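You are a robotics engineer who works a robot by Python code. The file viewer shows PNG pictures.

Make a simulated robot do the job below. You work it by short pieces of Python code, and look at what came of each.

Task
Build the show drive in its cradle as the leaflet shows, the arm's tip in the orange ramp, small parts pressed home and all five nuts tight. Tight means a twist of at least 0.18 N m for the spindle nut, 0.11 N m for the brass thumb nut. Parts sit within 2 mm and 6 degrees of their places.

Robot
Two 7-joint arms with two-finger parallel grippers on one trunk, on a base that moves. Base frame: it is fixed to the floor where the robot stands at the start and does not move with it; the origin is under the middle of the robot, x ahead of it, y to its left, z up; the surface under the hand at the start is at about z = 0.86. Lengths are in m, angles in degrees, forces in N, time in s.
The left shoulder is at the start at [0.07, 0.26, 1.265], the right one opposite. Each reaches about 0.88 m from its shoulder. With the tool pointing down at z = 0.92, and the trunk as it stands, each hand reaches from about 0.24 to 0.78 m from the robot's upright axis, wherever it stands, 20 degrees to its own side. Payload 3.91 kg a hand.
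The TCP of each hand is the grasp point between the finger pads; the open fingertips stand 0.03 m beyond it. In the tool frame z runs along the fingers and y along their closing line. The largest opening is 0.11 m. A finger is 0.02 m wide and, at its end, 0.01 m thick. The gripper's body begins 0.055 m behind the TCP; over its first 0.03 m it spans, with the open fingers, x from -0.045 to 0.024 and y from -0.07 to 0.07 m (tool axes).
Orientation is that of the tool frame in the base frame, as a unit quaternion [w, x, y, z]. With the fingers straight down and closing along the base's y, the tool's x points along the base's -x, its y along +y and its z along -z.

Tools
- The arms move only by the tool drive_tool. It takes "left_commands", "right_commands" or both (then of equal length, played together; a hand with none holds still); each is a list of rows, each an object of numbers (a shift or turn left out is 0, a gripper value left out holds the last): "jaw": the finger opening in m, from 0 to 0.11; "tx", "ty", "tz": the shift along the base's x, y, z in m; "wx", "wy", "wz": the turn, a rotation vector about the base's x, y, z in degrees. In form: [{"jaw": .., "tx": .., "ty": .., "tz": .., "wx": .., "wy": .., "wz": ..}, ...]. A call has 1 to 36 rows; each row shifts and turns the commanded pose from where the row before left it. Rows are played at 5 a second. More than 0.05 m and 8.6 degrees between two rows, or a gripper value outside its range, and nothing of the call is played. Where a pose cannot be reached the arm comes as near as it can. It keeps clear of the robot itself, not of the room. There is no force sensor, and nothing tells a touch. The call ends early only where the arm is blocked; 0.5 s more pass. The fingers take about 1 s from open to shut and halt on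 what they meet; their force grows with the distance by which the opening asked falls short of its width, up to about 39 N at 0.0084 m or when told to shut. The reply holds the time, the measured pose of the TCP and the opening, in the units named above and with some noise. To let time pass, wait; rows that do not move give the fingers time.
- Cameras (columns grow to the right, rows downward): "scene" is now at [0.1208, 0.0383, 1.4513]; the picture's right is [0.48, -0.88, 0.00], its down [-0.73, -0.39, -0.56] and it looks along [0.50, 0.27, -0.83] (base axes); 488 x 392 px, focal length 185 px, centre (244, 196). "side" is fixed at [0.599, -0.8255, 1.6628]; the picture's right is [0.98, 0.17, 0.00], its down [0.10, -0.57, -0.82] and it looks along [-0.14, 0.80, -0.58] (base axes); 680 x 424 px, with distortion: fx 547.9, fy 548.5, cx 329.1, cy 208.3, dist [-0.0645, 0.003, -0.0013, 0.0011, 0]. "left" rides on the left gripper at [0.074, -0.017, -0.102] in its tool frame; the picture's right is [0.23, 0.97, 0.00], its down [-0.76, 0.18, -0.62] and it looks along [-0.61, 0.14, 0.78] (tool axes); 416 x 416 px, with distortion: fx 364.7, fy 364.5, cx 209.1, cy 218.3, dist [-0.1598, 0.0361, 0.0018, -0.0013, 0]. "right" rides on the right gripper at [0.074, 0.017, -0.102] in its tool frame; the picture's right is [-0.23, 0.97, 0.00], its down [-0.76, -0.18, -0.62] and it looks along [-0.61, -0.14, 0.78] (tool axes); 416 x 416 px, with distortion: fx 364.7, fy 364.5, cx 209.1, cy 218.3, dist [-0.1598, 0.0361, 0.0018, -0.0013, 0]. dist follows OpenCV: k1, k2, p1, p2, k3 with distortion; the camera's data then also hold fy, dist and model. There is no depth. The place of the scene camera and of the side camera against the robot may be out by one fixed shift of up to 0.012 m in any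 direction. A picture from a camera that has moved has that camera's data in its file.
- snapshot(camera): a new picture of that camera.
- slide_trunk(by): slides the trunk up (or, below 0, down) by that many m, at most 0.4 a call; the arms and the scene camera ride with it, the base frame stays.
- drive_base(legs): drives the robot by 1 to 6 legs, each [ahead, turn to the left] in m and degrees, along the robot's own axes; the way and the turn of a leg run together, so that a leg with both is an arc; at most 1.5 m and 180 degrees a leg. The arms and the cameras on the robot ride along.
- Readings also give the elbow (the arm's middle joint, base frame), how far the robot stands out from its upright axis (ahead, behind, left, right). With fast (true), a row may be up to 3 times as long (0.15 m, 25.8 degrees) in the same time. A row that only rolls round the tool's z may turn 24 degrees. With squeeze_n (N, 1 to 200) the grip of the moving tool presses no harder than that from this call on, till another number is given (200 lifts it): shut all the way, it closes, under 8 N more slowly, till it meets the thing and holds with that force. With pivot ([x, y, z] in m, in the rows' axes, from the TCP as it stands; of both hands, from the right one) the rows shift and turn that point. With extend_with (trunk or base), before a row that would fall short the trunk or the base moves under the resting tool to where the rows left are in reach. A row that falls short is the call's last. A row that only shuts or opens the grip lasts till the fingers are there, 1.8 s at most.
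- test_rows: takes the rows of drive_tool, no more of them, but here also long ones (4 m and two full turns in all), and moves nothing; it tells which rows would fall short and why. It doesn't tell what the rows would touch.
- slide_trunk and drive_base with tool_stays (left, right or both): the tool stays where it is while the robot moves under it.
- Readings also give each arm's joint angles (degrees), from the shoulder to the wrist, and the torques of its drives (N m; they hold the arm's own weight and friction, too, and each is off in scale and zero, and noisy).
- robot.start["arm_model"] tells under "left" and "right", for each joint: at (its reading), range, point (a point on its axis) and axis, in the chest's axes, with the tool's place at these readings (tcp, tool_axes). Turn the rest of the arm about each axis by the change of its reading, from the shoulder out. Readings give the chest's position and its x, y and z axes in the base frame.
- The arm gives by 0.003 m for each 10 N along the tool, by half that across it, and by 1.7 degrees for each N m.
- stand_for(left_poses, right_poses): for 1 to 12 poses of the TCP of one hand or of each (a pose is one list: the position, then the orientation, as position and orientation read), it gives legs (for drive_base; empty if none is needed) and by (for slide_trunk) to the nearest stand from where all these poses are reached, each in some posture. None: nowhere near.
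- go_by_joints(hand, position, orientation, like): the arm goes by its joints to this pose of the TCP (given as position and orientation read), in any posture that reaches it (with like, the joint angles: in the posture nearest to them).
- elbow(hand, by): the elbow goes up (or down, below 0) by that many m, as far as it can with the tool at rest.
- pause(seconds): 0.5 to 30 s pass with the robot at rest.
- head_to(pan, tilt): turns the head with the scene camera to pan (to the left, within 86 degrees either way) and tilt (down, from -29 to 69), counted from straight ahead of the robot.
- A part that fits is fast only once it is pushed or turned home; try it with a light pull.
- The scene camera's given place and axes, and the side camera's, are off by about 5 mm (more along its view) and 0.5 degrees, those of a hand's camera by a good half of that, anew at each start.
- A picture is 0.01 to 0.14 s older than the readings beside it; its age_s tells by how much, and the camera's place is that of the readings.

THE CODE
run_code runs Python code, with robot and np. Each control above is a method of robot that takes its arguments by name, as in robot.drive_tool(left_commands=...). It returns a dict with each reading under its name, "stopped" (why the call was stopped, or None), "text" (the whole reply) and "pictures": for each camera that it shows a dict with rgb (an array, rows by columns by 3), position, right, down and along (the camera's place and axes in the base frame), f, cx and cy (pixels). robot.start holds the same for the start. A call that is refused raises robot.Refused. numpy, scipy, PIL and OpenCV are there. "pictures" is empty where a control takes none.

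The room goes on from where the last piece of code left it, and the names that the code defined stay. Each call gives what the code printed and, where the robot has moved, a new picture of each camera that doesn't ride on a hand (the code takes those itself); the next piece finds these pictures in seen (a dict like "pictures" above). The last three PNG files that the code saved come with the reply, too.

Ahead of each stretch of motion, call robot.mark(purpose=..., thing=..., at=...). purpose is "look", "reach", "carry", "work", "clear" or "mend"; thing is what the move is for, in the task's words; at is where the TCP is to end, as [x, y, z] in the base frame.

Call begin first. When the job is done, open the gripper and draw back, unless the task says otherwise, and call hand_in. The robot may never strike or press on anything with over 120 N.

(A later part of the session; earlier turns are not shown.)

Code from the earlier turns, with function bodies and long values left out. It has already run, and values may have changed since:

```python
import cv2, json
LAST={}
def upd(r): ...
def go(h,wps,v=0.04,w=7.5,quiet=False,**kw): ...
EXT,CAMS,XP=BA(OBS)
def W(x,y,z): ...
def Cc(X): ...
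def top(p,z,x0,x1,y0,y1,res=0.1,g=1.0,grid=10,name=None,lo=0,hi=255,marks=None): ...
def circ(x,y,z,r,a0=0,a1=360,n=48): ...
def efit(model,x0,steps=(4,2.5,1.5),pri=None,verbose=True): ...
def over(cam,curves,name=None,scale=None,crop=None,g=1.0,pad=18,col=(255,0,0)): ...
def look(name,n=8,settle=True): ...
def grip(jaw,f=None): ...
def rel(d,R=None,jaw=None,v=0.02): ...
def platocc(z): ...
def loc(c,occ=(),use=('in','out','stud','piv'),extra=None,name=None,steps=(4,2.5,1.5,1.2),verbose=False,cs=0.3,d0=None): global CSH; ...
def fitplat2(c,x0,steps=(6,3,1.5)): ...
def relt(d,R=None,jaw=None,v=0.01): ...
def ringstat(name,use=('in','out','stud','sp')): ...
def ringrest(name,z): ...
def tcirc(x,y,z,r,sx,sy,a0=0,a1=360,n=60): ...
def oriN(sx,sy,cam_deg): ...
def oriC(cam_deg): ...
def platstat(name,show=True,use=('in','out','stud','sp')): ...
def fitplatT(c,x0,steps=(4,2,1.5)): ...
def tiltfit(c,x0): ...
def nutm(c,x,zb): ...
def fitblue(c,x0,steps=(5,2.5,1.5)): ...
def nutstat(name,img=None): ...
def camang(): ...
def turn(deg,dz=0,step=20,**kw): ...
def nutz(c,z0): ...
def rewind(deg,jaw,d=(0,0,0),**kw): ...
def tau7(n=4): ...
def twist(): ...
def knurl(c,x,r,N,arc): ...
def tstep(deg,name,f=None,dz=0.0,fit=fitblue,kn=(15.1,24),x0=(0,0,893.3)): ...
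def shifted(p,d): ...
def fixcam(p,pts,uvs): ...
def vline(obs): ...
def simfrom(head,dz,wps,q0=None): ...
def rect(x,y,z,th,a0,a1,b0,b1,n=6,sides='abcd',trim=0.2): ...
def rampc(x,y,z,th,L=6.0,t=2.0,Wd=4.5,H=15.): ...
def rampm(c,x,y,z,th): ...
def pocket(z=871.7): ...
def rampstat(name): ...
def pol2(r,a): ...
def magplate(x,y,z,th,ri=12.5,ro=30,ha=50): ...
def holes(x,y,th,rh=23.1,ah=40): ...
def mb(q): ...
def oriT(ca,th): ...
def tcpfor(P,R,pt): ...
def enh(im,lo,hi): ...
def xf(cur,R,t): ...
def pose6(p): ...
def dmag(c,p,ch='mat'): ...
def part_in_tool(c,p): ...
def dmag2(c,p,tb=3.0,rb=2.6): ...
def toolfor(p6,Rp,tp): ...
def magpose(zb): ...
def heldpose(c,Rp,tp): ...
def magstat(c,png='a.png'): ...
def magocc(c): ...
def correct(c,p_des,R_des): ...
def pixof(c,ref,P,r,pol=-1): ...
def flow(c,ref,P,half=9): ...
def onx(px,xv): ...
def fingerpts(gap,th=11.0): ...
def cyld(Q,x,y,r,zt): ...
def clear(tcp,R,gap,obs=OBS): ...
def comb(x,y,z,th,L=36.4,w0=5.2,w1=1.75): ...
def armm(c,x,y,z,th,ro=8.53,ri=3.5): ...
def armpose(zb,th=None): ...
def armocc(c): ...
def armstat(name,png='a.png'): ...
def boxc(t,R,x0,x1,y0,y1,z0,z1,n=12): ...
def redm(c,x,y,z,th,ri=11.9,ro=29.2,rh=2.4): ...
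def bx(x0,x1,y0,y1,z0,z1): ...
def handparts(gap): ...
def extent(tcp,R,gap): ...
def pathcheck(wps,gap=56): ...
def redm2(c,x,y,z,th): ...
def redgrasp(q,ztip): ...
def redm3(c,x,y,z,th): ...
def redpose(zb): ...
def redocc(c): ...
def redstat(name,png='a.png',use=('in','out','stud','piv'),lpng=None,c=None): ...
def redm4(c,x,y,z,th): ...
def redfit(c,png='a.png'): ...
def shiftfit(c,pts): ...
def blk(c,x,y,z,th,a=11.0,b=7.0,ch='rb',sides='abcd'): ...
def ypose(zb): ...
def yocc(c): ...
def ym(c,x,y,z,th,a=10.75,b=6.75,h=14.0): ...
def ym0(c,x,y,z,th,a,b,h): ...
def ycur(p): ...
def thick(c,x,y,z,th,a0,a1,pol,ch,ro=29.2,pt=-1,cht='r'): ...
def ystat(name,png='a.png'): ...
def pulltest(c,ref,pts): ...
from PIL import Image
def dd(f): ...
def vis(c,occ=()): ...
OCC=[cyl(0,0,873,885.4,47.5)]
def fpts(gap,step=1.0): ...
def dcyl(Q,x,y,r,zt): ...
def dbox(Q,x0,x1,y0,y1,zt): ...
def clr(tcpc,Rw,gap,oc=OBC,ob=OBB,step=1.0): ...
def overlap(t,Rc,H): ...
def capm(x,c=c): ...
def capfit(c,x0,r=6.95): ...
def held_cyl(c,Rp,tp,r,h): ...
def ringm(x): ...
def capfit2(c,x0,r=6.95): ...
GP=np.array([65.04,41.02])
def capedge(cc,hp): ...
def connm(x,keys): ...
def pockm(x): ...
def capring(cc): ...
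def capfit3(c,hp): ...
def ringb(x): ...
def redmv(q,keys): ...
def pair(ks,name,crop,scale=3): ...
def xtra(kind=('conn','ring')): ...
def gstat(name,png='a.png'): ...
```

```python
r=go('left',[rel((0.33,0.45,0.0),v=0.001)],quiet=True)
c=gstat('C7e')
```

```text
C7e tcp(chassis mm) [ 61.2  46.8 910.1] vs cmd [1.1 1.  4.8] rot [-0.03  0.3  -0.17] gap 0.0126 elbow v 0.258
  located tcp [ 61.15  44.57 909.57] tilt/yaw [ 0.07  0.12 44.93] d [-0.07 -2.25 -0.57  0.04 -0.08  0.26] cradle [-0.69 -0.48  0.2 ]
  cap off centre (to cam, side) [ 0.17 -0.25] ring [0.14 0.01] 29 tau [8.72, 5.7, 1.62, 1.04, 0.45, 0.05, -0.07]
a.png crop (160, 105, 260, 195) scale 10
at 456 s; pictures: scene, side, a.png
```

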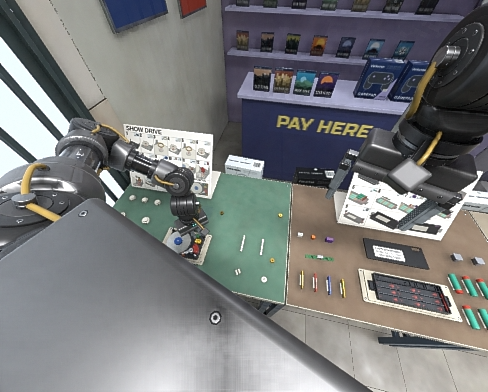

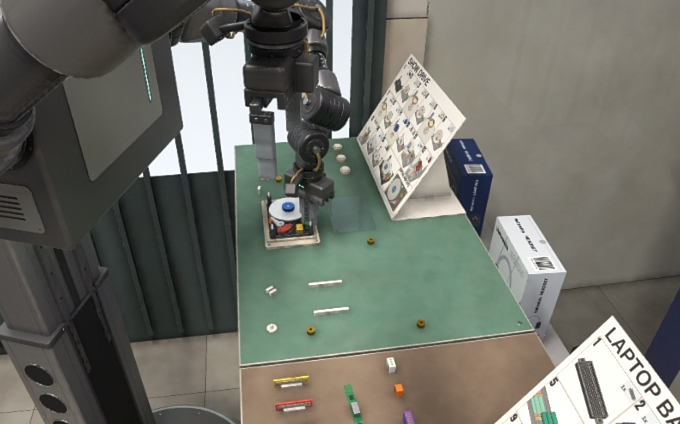

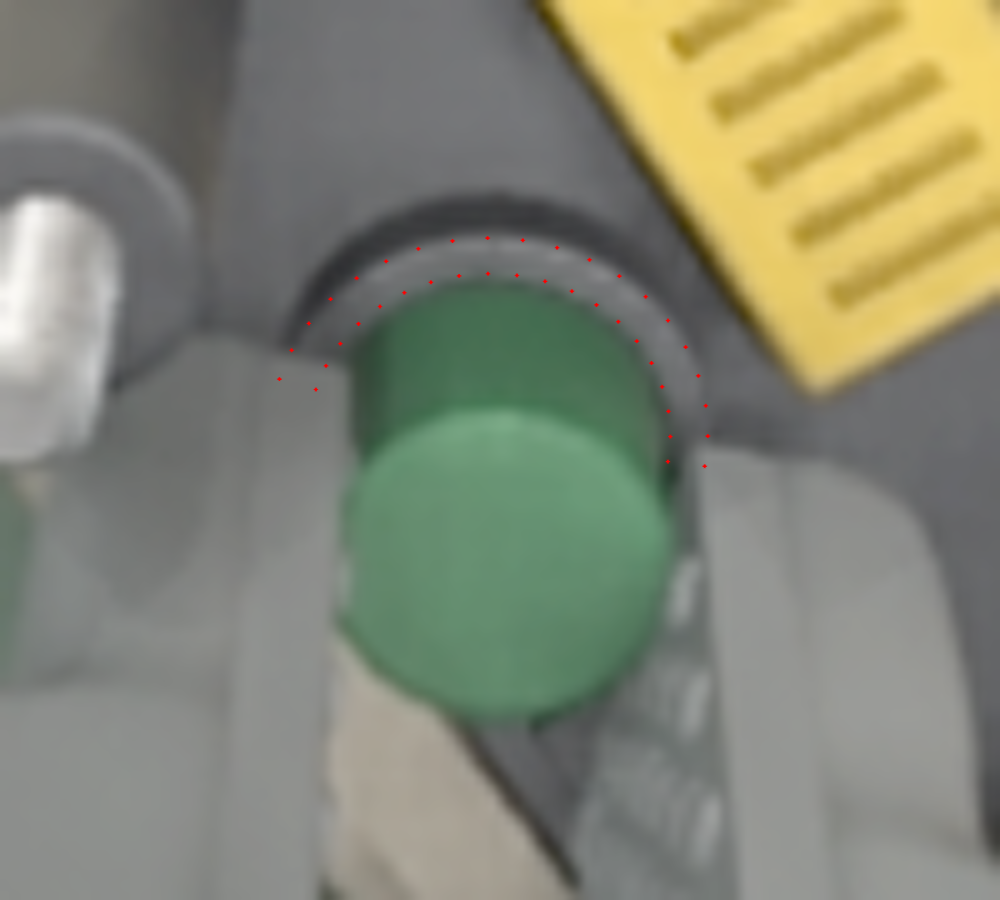

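```python
grip(0.0,38)
r=go('left',[rel((0.0,0.0,-2.6),v=0.001)],quiet=True)
c=gstat('C7f')
```

```text
left t=456.7 pos [0.379  0.1812 0.9126] err mm [1.9 1.1 5.4] rot err [-0.07  0.27 -0.09] gap 0.0125 q [62.9, 60.8, -108.2, 120.3, -57.8, -31.3, -152.7] tau [8.77, 5.59, 1.57, 1.14, 0.44, 0.05, -0.06]
C7f tcp(chassis mm) [ 61.5  47.  910.1] vs cmd [1.3 0.7 7.3] rot [-0.04  0.31 -0.3 ] gap 0.0125 elbow v 0.258
  located tcp [ 61.37  44.68 909.55] tilt/yaw [ 0.08  0.19 44.84] d [-0.16 -2.29 -0.56  0.02 -0.05  0.31] cradle [-0.72 -0.52  0.23]
  cap off centre (to cam, side) [ 0.26 -0.06] ring [0.14 0.02] 30 tau [7.78, 5.17, 0.86, -0.13, 0.71, -0.28, -0.05]
a.png crop (160, 105, 260, 195) scale 10
at 458 s; pictures: scene, side, a.png
```

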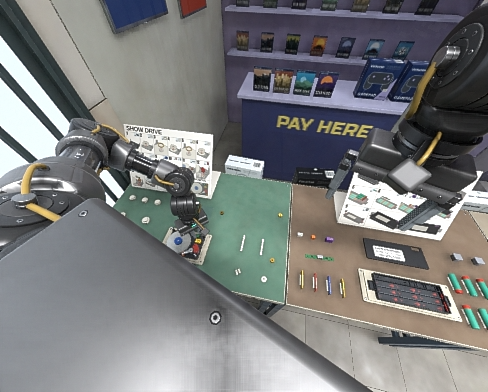

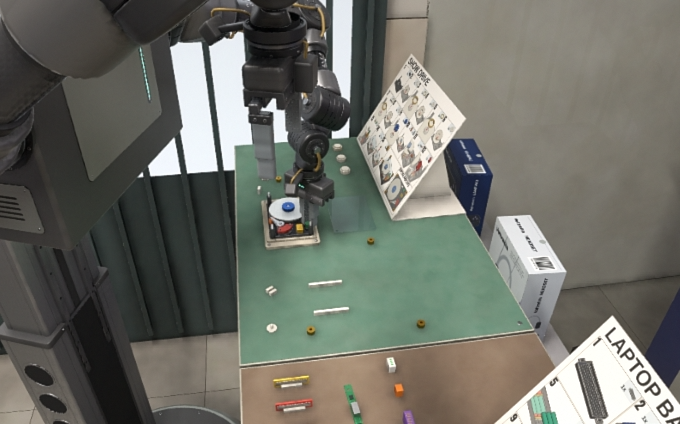

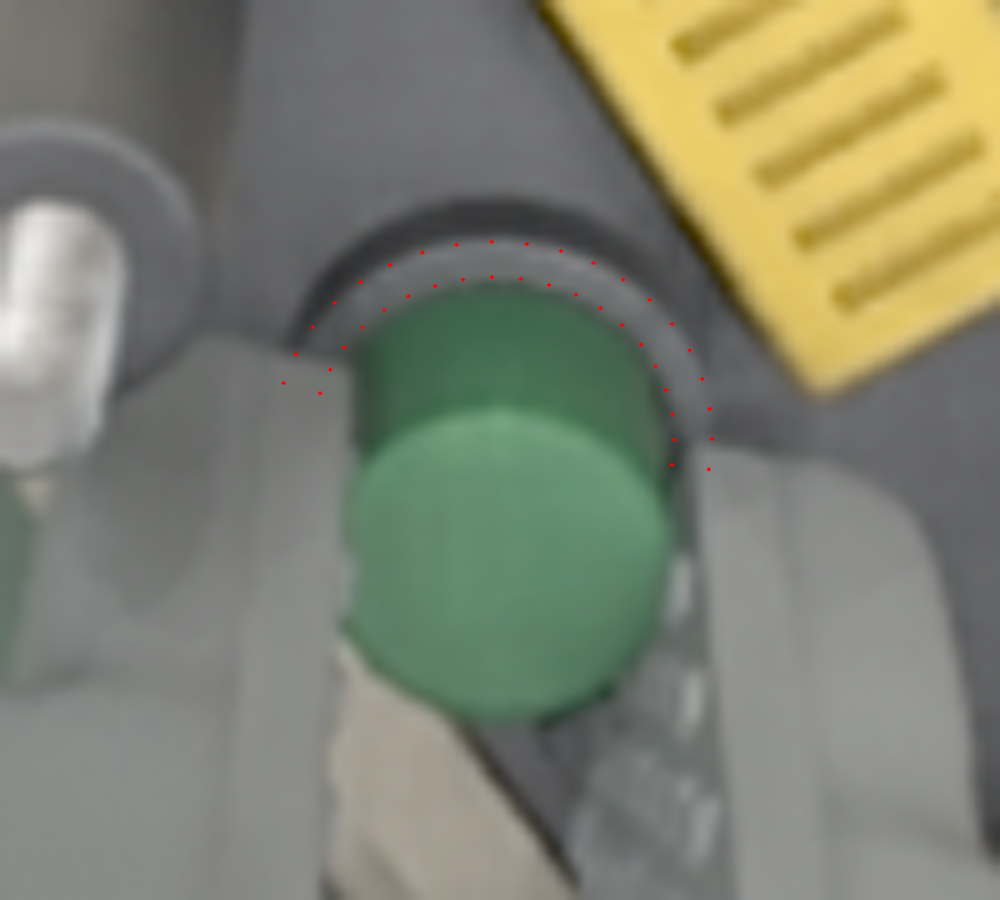

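```python
r=go('left',[rel((0.0,0.0,7.2),v=0.002)],quiet=True)
c=gstat('C7g')
```

```text
C7g tcp(chassis mm) [ 61.6  46.7 910.3] vs cmd [1.1 0.5 0.3] rot [-0.02  0.24 -0.19] gap 0.0125 elbow v 0.258
  located tcp [ 61.37  45.36 909.7 ] tilt/yaw [ 0.04  0.16 44.89] d [-0.28 -1.33 -0.56 -0.01 -0.02  0.24] cradle [-0.76 -0.44  0.18]
  cap off centre (to cam, side) [-0.31  0.39] ring [0.14 0.05] 30 tau [12.21, 6.82, 3.1, 2.06, 0.1, -0.15, -0.05]
a.png crop (160, 105, 260, 195) scale 10
at 460 s; pictures: scene, side, a.png
```

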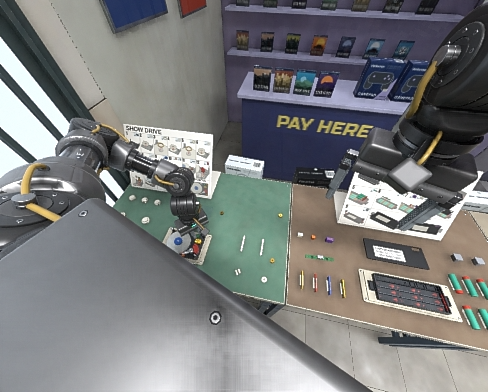

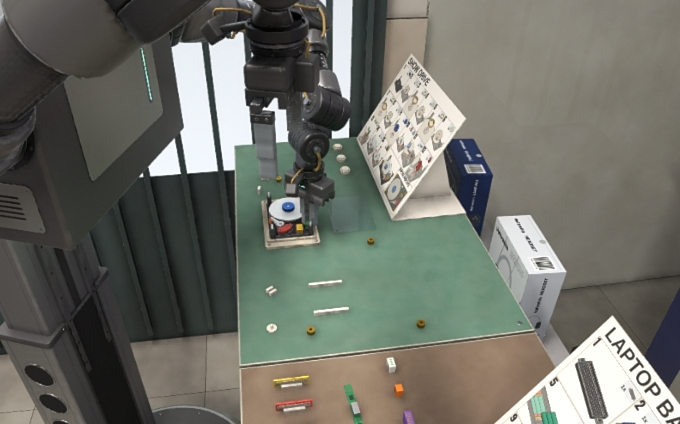

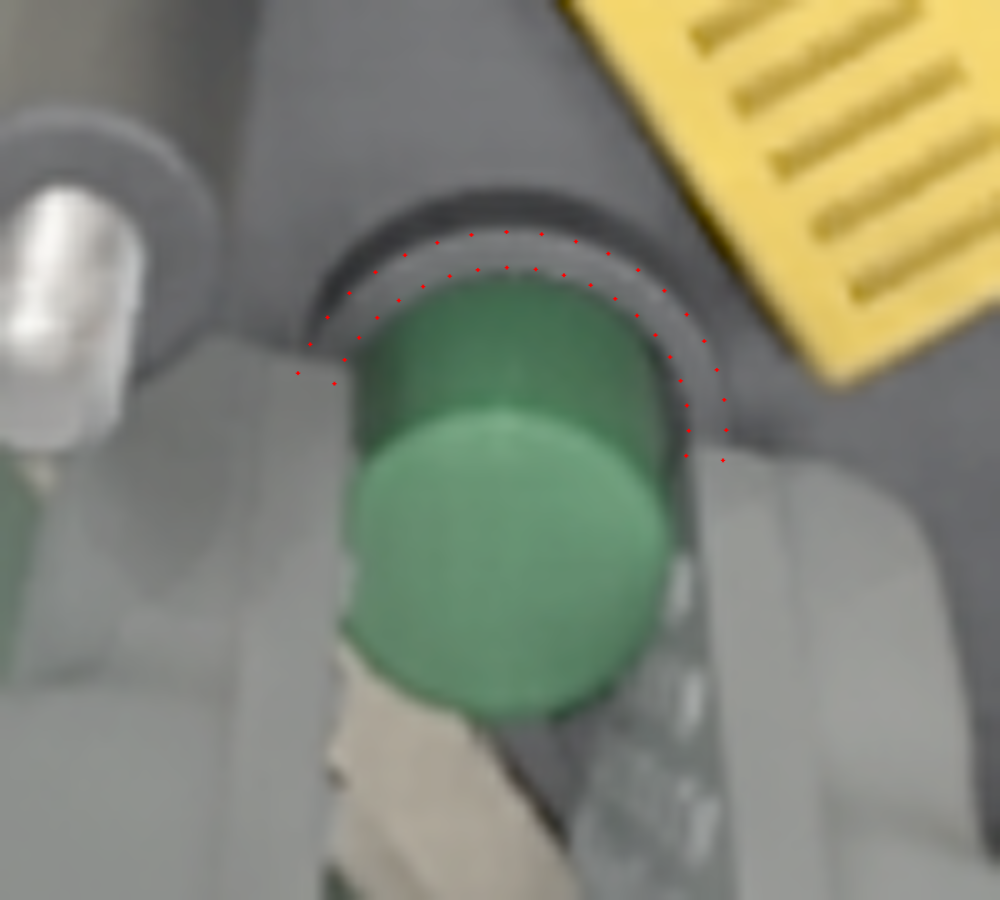

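```python
def connrel(k):
    cc=dict(CAMS[k]); cc.pop('mask',None); cc.pop('mask2',None)
    # chassis features near the pocket: ring top outer edge and floor edge
    yr=efit(lambda y:[(cc,circ(GP[0]+y[0],GP[1]+y[1],874.1,9.24,20,160,30),-1,'g'),(cc,circ(GP[0]+y[0],GP[1]+y[1],874.1,7.65,215,325,24),1,'g')],[0.,0.],steps=(4,2,1.2),verbose=False)
    return cc,yr
ims=[]
for k in ['Y2b','Y2c','Y2d','Y2g','Y2h','Y2i']:
    cc,yr=connrel(k)
    top(cc,883.1,58+yr[0],92+yr[0],8+yr[1],42+yr[1],res=0.085,g=0.55,grid=5,name='t.png',marks=[rect(75+yr[0],20+yr[1],883.1,0,-11,11,-7,7,n=2,trim=0)[i][0] for i in range(4)] if False else None)
    im=np.array(Image.open('t.png').convert('RGB')); 
    x0,x1,y0,y1=[int(round(v/0.085)) for v in (64-58,86-58,42-27,42-13)]
    cv2.rectangle(im,(x0,y0),(x1,y1),(255,0,0),1); cv2.putText(im,k,(150,390),0,0.7,(255,255,255),2)
    ims.append(im[:400,:400]); print(k,yr.round(2))
Image.fromarray(np.vstack([np.hstack(ims[:3]),np.hstack(ims[3:])])).save('a.png')
```

```text
Y2b [ 0.71 -0.14]
Y2c [0.44 0.46]
Y2d [0.53 0.49]
Y2g [0.57 0.48]
Y2h [-1.7   0.79]
Y2i [-0.69  0.48]
at 460 s; pictures: t.png, a.png
```

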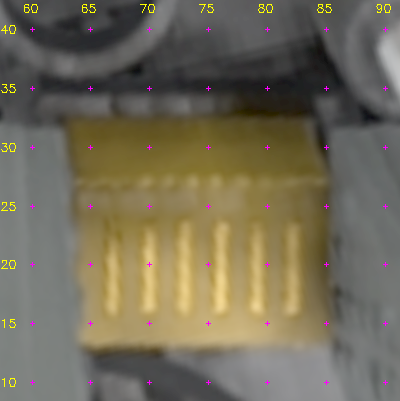

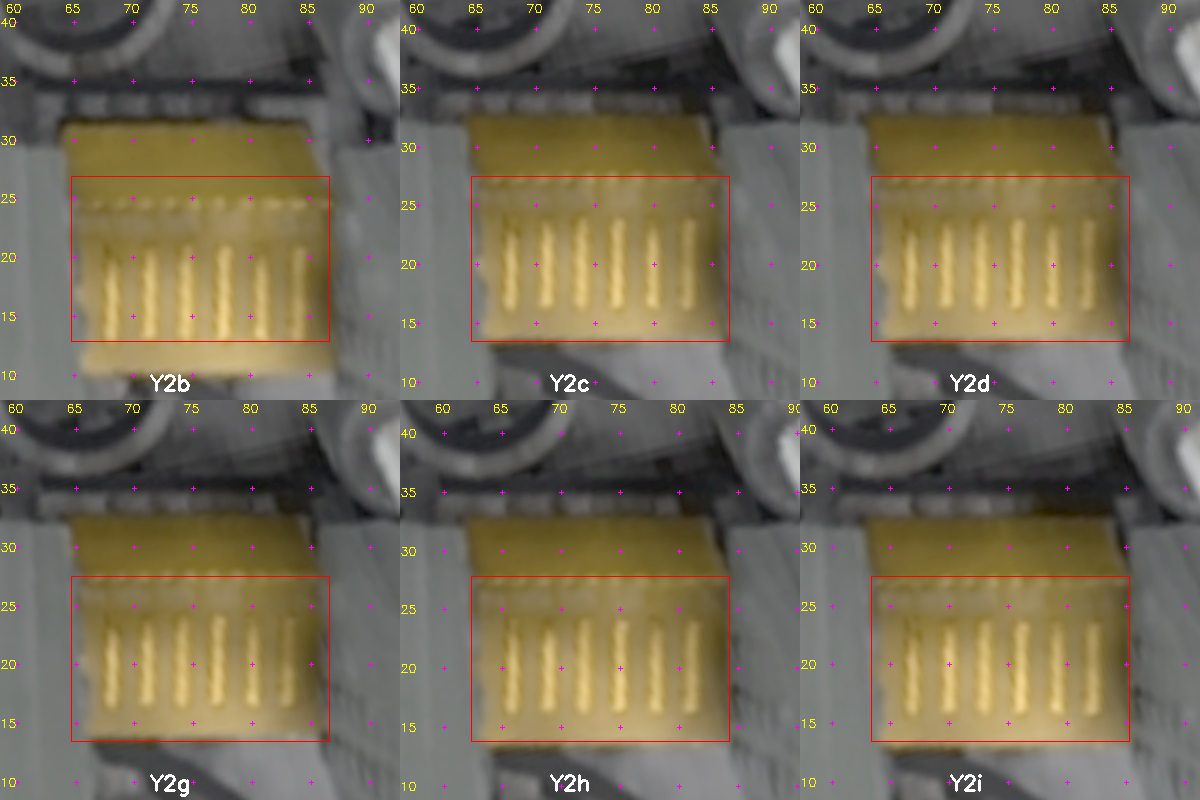

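```python
robot.mark(purpose='mend',thing='green cap (lift clear, press home again)',at=[float(v) for v in W(61.2,44.8,909.5)])
t7=Cc(c['tcp'][0])[0]
GR,Gt=part_in_tool(c,np.array([GP[0]+(-0.31+0.39)*0.707,GP[1]+(0.31+0.39)*0.707,869.5,-45,0,0])); print(Gt)
r=go('left',[rel((0,-0.2,5),v=0.005),rel((0,-0.2,39),v=0.017)],quiet=True)
r=robot.pause(seconds=1.0); upd(r)
r=go('left',[rel((0,-0.2,-24),v=0.012),rel((0,-0.2,-32.5),v=0.004)],quiet=True)
def g2(name,png='a.png'):
    c=look(name); ca=camang()
    ex=xtra()+[(circ(GP[0],GP[1],874.1,9.24,ca-55,ca+55,14),-1,'g'),(circ(GP[0],GP[1],869.3,9.21,ca-45,ca+45,12),1,'g')]
    c=loc(c,OCC,cs=0.5,extra=ex); CAMS[name]=c
    hp=heldpose(c,GR,Gt); o=hp[:2]-GP
    print('  in-hand cap off (x,y)',o.round(2),'(to cam, side)',np.round([(o[0]-o[1])*0.707,(o[0]+o[1])*0.707],2),'z %.2f'%hp[2],'tau',LAST['left_joint torques'])
    if hp[2]<872:
        d_,yr,sc=capring(c); print('  seen off centre',(d_-[-0.58,-0.08]+[0.52*max(0,hp[2]-869.5),0]).round(2),sc)
    over(c,[circ(hp[0],hp[1],hp[2]+15.3,6.95),circ(GP[0],GP[1],874.1,7.65,-130,40,20),circ(GP[0],GP[1],874.1,9.24,-130,40,20)],png,scale=10,crop=(160,105,260,195),g=0.6)
    return c
c=g2('C8a')
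```

```text
[ 5.25889162  0.00402528 40.21440288]
C8a tcp(chassis mm) [ 61.   46.2 915.1] vs cmd [ 0.8  1.1 -1.4] rot [-0.04  0.22 -0.19] gap 0.0125 elbow v 0.259
  located tcp [ 60.19  44.83 915.5 ] tilt/yaw [ 0.11  0.13 44.83] d [-0.84 -1.36  0.4   0.07  0.02  0.18] cradle [-0.62 -0.69  0.13]
  in-hand cap off (x,y) [-1.18 -0.04] (to cam, side) [-0.81 -0.86] z 875.30 tau [12.88, 6.91, 3.29, 2.37, 0.07, 0.03, -0.05]
a.png crop (160, 105, 260, 195) scale 10
at 464 s; pictures: scene, side, a.png
```

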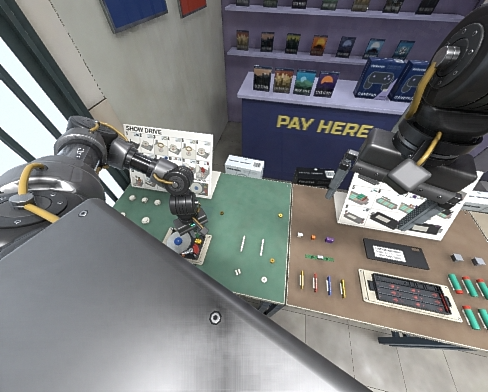

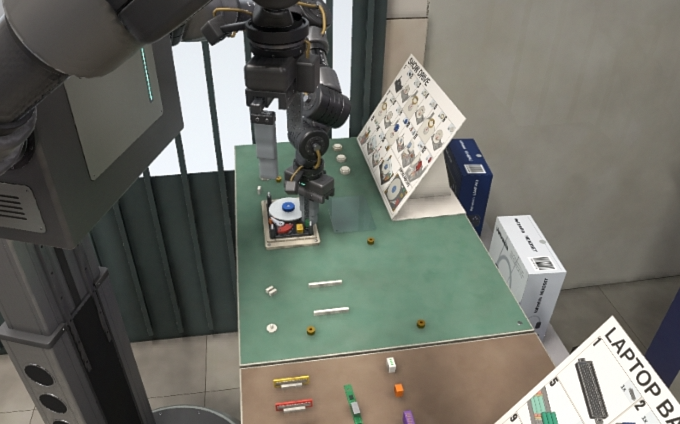

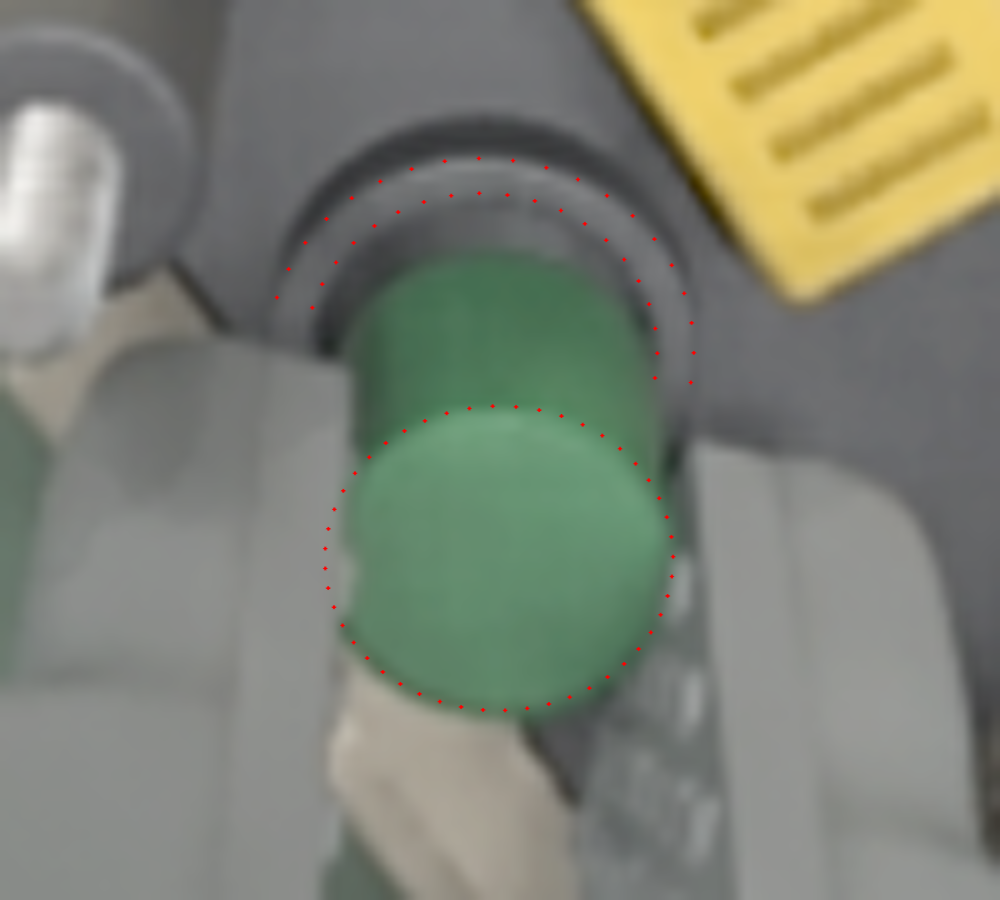

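```python
r=go('left',[rel((1.0,0.15,-0.3),v=0.002)],quiet=True)
c=g2('C8b')
```

```text
C8b tcp(chassis mm) [ 60.4  45.3 915.7] vs cmd [-0.7  2.3 -0.5] rot [ 0.07  0.24 -0.14] gap 0.0125 elbow v 0.261
  located tcp [ 61.3   44.48 915.18] tilt/yaw [ 0.18  0.09 44.8 ] d [ 0.87 -0.86 -0.49  0.04  0.02  0.11] cradle [-0.68 -0.61  0.03]
  in-hand cap off (x,y) [-0.12 -0.39] (to cam, side) [ 0.19 -0.36] z 874.97 tau [12.1, 6.59, 3.61, 2.32, 0.11, -0.03, -0.07]
a.png crop (160, 105, 260, 195) scale 10
at 465 s; pictures: scene, side, a.png
```

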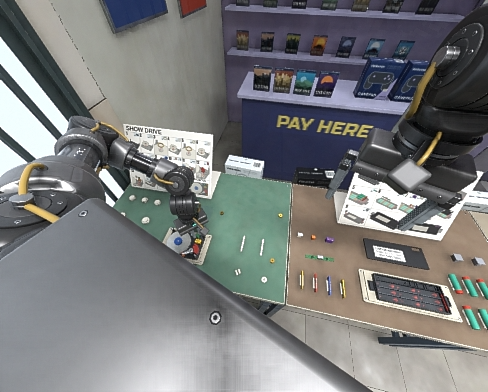

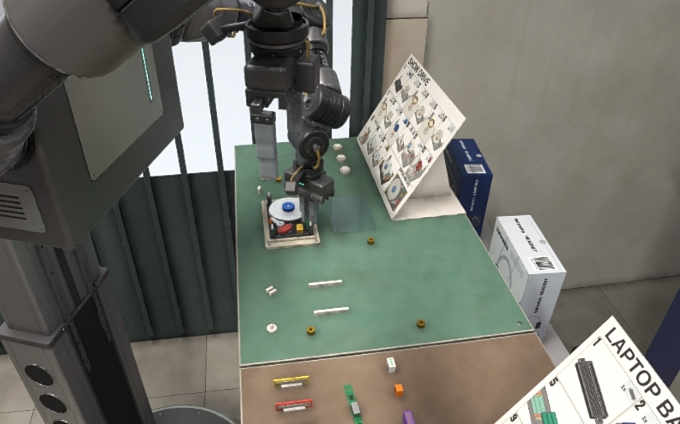

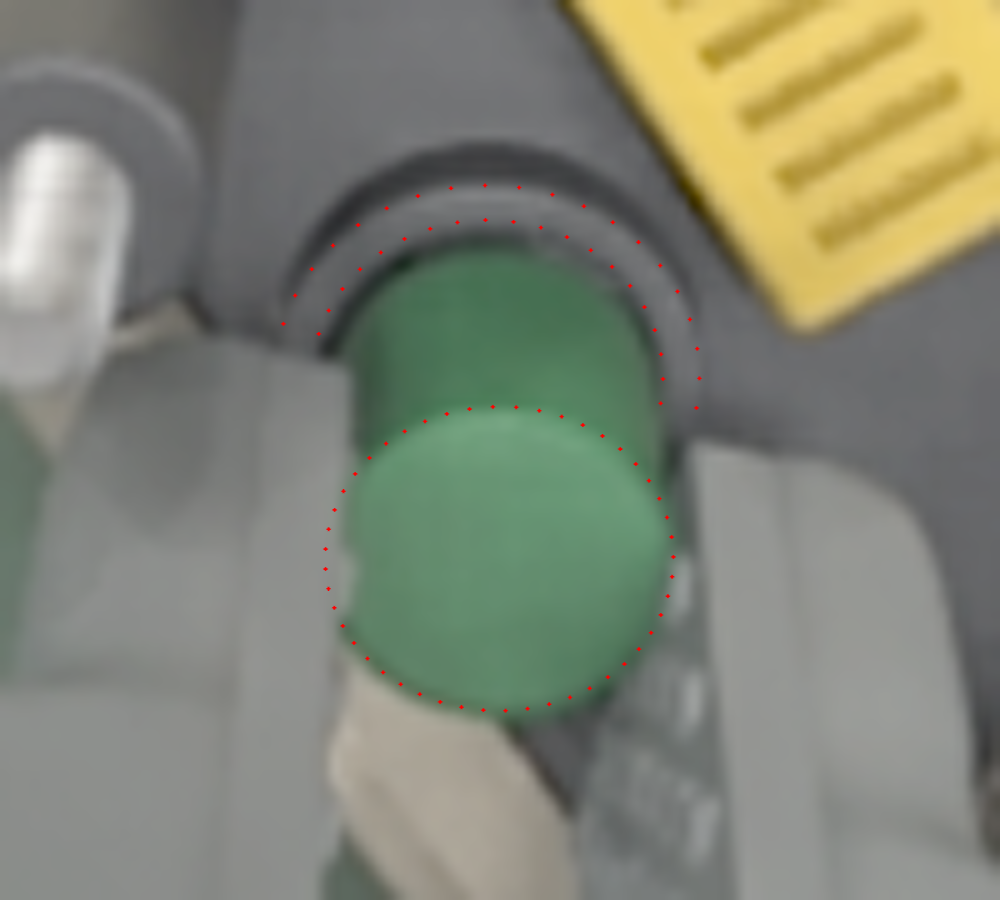

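```python
r=go('left',[rel((0.1,0.2,-0.8),v=0.002),rel((0.1,0.2,-4.2),v=0.002)],quiet=True)
c=g2('C8c')
```

```text
C8c tcp(chassis mm) [ 61.6  46.6 911.1] vs cmd [ 0.7  1.6 -0.9] rot [-0.05  0.2  -0.22] gap 0.0125 elbow v 0.257
  located tcp [ 61.69  45.15 910.77] tilt/yaw [ 0.02  0.14 44.85] d [ 0.08 -1.45 -0.33  0.01 -0.02  0.23] cradle [-0.65 -0.65  0.12]
  in-hand cap off (x,y) [0.39 0.3 ] (to cam, side) [0.06 0.49] z 870.57 tau [12.57, 6.83, 3.42, 2.47, 0.17, -0.02, -0.07]
  seen off centre [0.12 0.4 ] 30
a.png crop (160, 105, 260, 195) scale 10
at 466 s; pictures: scene, side, a.png
```

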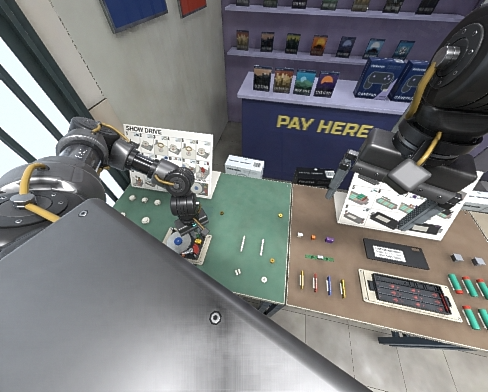

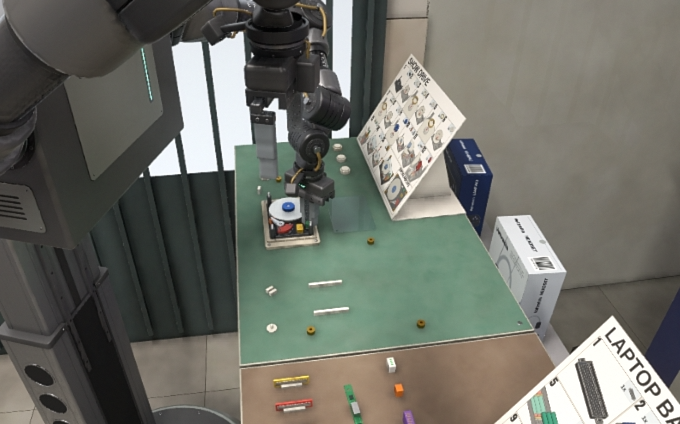

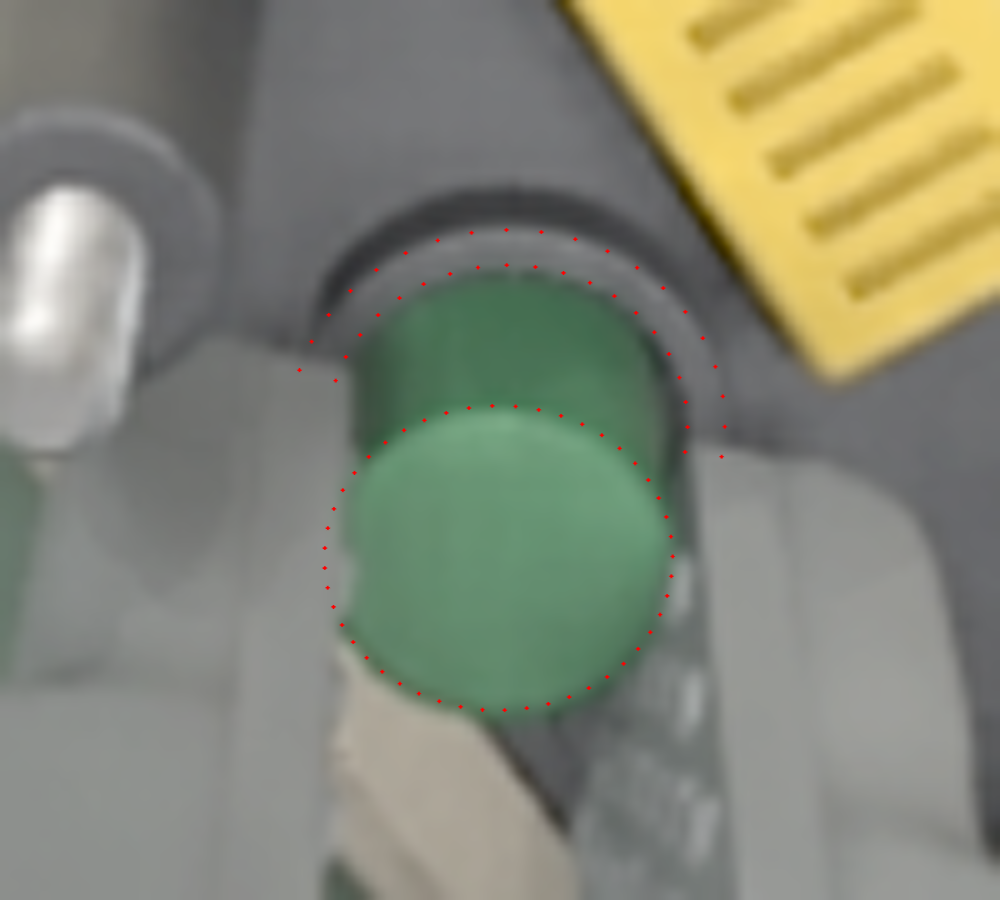

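```python
r=go('left',[rel((-0.35,-0.22,-0.5),v=0.002)],quiet=True)
c=g2('C8d')
```

```text
C8d tcp(chassis mm) [ 61.6  46.6 911.1] vs cmd [ 1.   1.3 -0.4] rot [-0.05  0.2  -0.22] gap 0.0125 elbow v 0.257
  located tcp [ 61.69  45.13 910.82] tilt/yaw [ 0.01  0.13 44.87] d [ 0.07 -1.47 -0.27  0.01 -0.02  0.25] cradle [-0.63 -0.7   0.15]
  in-hand cap off (x,y) [0.39 0.3 ] (to cam, side) [0.07 0.48] z 870.62 tau [12.73, 6.7, 3.39, 2.56, 0.11, -0.02, -0.07]
  seen off centre [0.14 0.39] 30
a.png crop (160, 105, 260, 195) scale 10
at 467 s; pictures: scene, side, a.png
```

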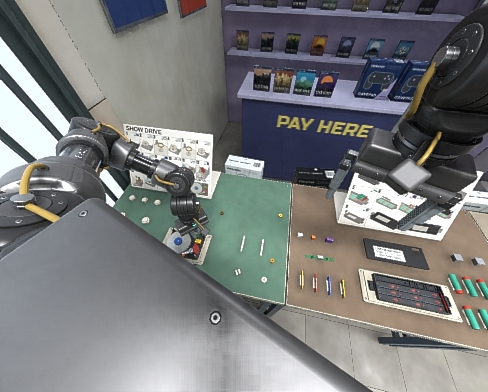

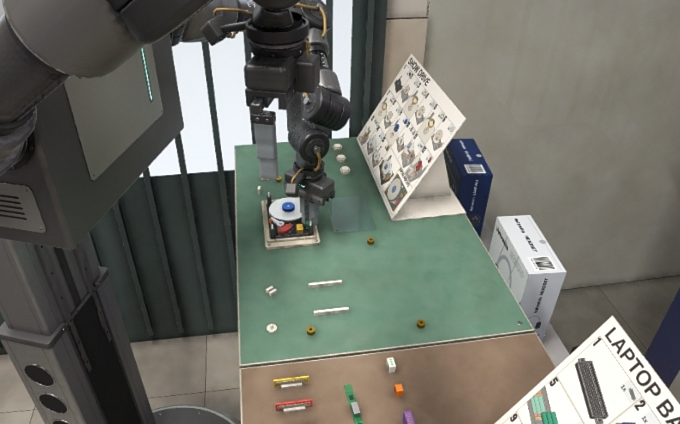

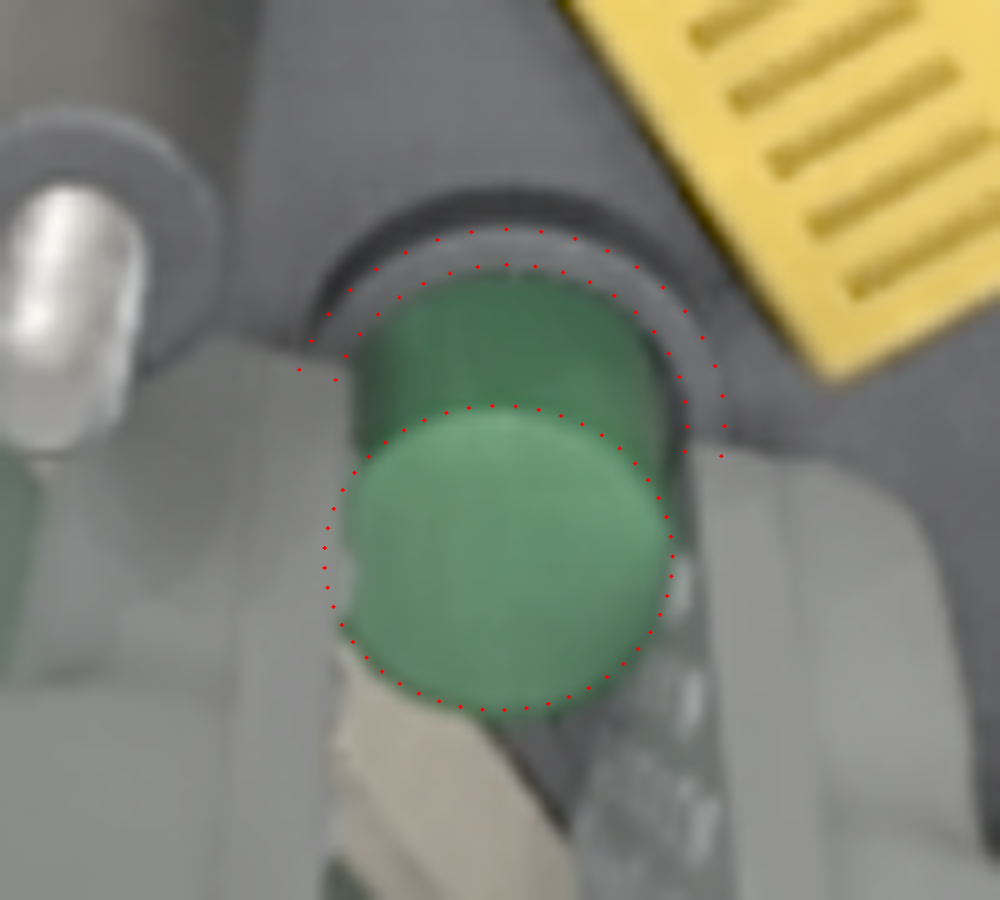

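```python
robot.mark(purpose='work',thing='green cap (press home)',at=[float(v) for v in W(61.3,44.8,909.6)])
r=go('left',[rel((0,0,-1.2),v=0.002)],quiet=True)
c=g2('C8e')
```

```text
C8e tcp(chassis mm) [ 61.3  45.9 909.7] vs cmd [ 0.2  1.4 -0.6] rot [-0.04  0.19 -0.21] gap 0.0125 elbow v 0.258
  located tcp [ 60.87  44.22 909.72] tilt/yaw [ 0.01  0.09 44.82] d [-0.38 -1.66  0.02  0.03 -0.05  0.19] cradle [-0.67 -0.6   0.09]
  in-hand cap off (x,y) [-0.45 -0.6 ] (to cam, side) [ 0.1  -0.74] z 869.52 tau [12.07, 6.88, 3.31, 2.58, 0.09, 0.03, -0.07]
  seen off centre [ 0.17 -0.73] 30
a.png crop (160, 105, 260, 195) scale 10
at 468 s; pictures: scene, side, a.png
```

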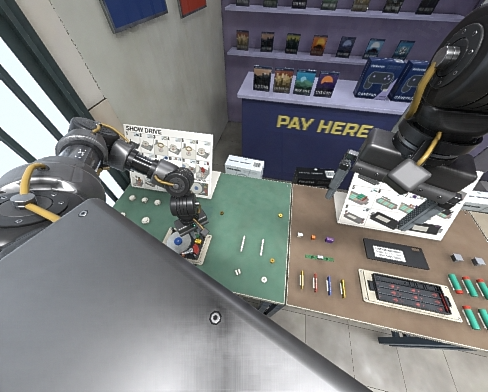

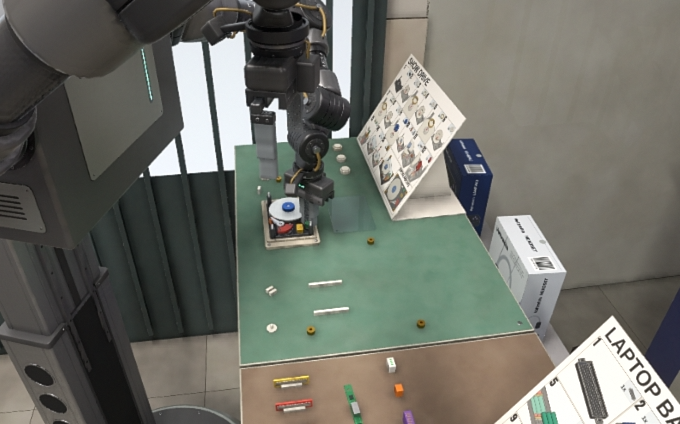

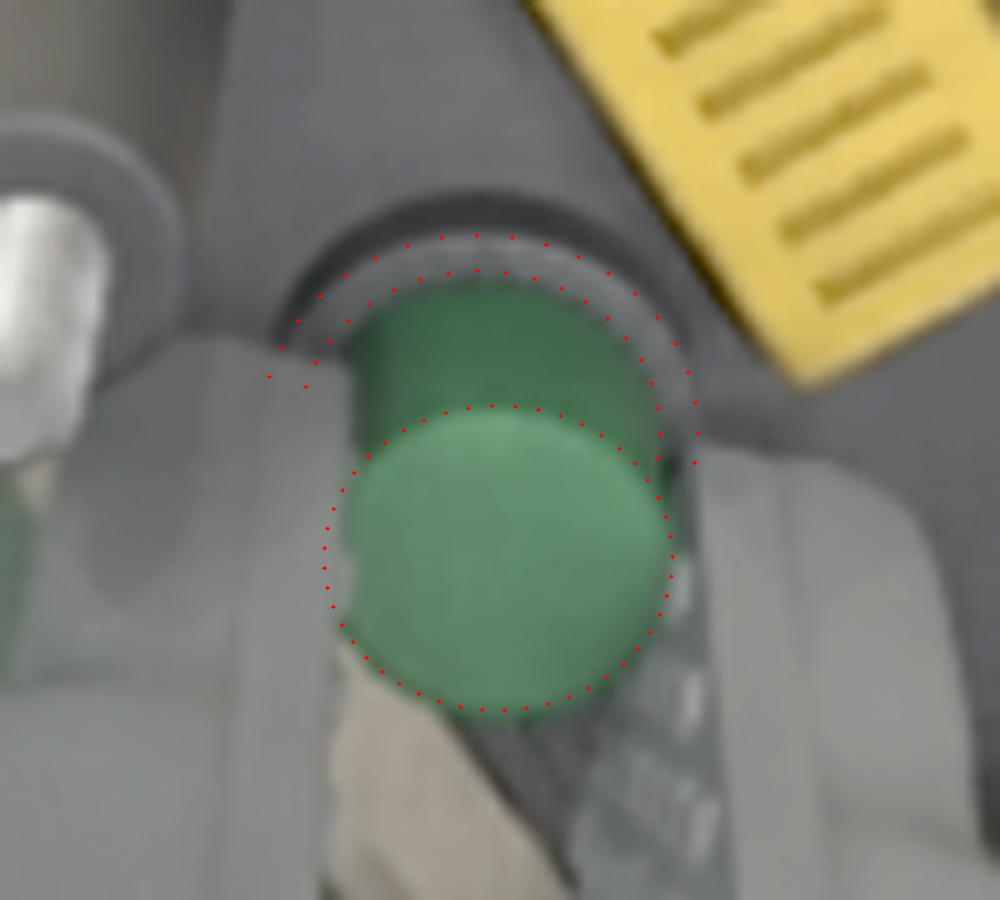

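```python
def offc(c):
    hp=heldpose(c,GR,Gt); d_,yr,sc=capring(c); return d_-[-0.58,-0.08]+[0.52*max(0,hp[2]-869.5),0]
for i in range(3):
    o=offc(c)
    if np.hypot(*o)<0.28: break
    dx,dy=-(o[0]+o[1])*0.707,-(-o[0]+o[1])*0.707
    r=go('left',[rel((dx*0.75,dy*0.75,0.0),v=0.002)],quiet=True)
    c=g2('C8f%d'%i)
```

```text
C8f0 tcp(chassis mm) [ 62.1  46.4 909.9] vs cmd [ 0.4  1.  -0.4] rot [-0.05  0.26 -0.2 ] gap 0.0125 elbow v 0.256
  located tcp [ 61.76  44.51 909.75] tilt/yaw [ 0.05  0.15 44.82] d [-0.3  -1.86 -0.17  0.03 -0.05  0.19] cradle [-0.67 -0.63  0.1 ]
  in-hand cap off (x,y) [ 0.44 -0.35] (to cam, side) [0.56 0.06] z 869.55 tau [12.49, 6.81, 3.45, 2.16, 0.16, -0.08, -0.06]
  seen off centre [0.59 0.13] 30
a.png crop (160, 105, 260, 195) scale 10
C8f1 tcp(chassis mm) [ 61.4  47.5 910.1] vs cmd [ 1.1  1.5 -0.2] rot [-0.04  0.18 -0.21] gap 0.0125 elbow v 0.256
  located tcp [ 61.47  45.37 909.78] tilt/yaw [ 0.01  0.12 44.82] d [ 0.05 -2.11 -0.28  0.   -0.01  0.19] cradle [-0.65 -0.58  0.1 ]
  in-hand cap off (x,y) [0.16 0.54] (to cam, side) [-0.27  0.5 ] z 869.58 tau [12.76, 6.73, 3.83, 2.08, 0.14, -0.24, -0.04]
  seen off centre [-0.22  0.48] 30
a.png crop (160, 105, 260, 195) scale 10
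C8f2 tcp(chassis mm) [ 61.4  47.5 910.1] vs cmd [ 1.5  1.5 -0.2] rot [-0.03  0.18 -0.21] gap 0.0125 elbow v 0.256
  located tcp [ 61.43  45.37 909.78] tilt/yaw [ 0.01  0.12 44.84] d [ 0.02 -2.12 -0.29  0.   -0.01  0.21] cradle [-0.68 -0.58  0.1 ]
  in-hand cap off (x,y) [0.13 0.54] (to cam, side) [-0.29  0.47] z 869.58 tau [12.86, 6.78, 3.72, 2.28, 0.18, -0.16, -0.05]
  seen off centre [-0.23  0.47] 30
a.png crop (160, 105, 260, 195) scale 10
at 471 s; pictures: scene, side, a.png
```

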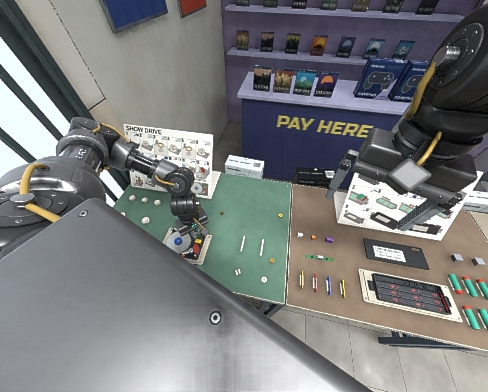

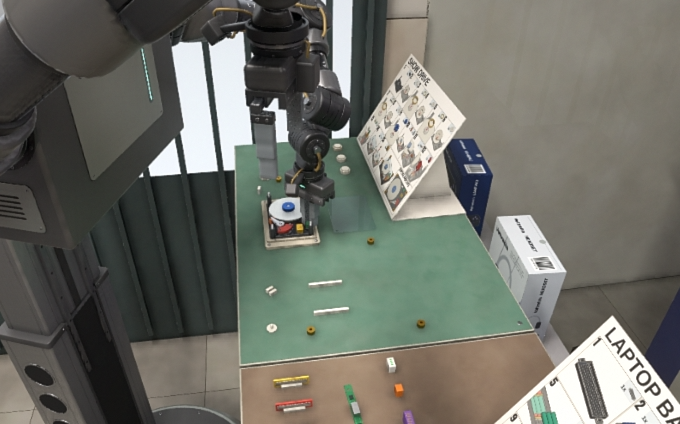

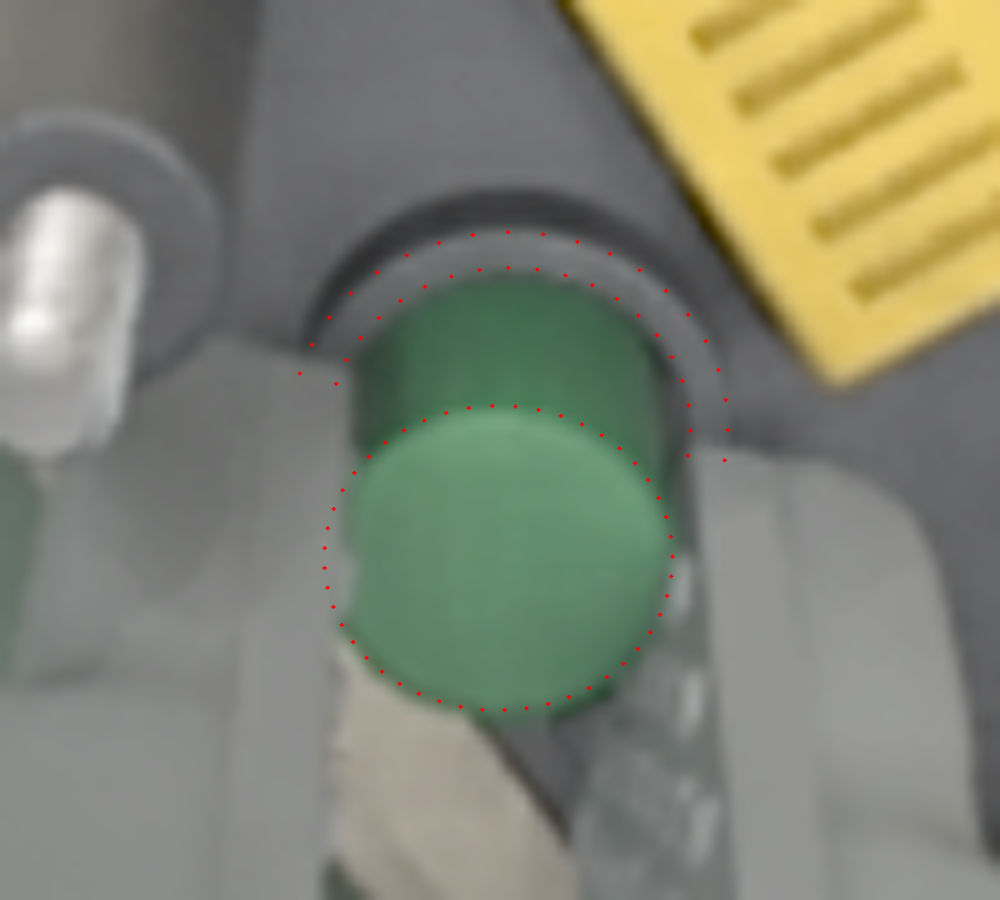

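```python
r=go('left',[rel((0,0,-4.8),v=0.0016)],quiet=True)
c0=g2('C8g','b.png')
grip(0.0185,200)
c=gstat('C8h')
```

```text
C8g tcp(chassis mm) [ 61.5  47.4 909.9] vs cmd [1.5 1.4 4.4] rot [ 0.03  0.17 -0.22] gap 0.0125 elbow v 0.259
  located tcp [ 61.56  45.31 909.61] tilt/yaw [ 0.04  0.05 44.76] d [ 0.04 -2.12 -0.3   0.01 -0.04  0.15] cradle [-0.72 -0.59  0.05]
  in-hand cap off (x,y) [0.22 0.52] (to cam, side) [-0.21  0.52] z 869.40 tau [9.56, 5.75, 1.91, 1.2, 0.61, -0.03, -0.07]
  seen off centre [-0.09  0.54] 30
b.png crop (160, 105, 260, 195) scale 10
left t=473.4 pos [0.3784 0.1818 0.9065] err mm [ 1.1  2.2 -0.8] rot err [-0.07  0.27 -0.15] gap 0.019 q [62.8, 60.4, -109.1, 119.5, -56.6, -31.5, -153.3] tau [12.44, 7.11, 3.95, 2.36, 0.38, -0.16, -0.09]
C8h tcp(chassis mm) [ 61.   46.  904.7] vs cmd [ 0.   1.4 -0.8] rot [-0.05  0.21 -0.19] gap 0.019 elbow v 0.257
  located tcp [ 61.14  44.87 904.52] tilt/yaw [ 0.03  0.08 44.82] d [ 0.14 -1.17 -0.17  0.07 -0.06  0.17] cradle [-0.59 -0.65  0.14]
  cap off centre (to cam, side) [-0.16  0.48] ring [0.1  0.01] 30 tau [12.33, 7.13, 3.69, 2.42, 0.2, -0.05, -0.05]
a.png crop (160, 105, 260, 195) scale 10
at 474 s; pictures: scene, side, b.png, a.png
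```

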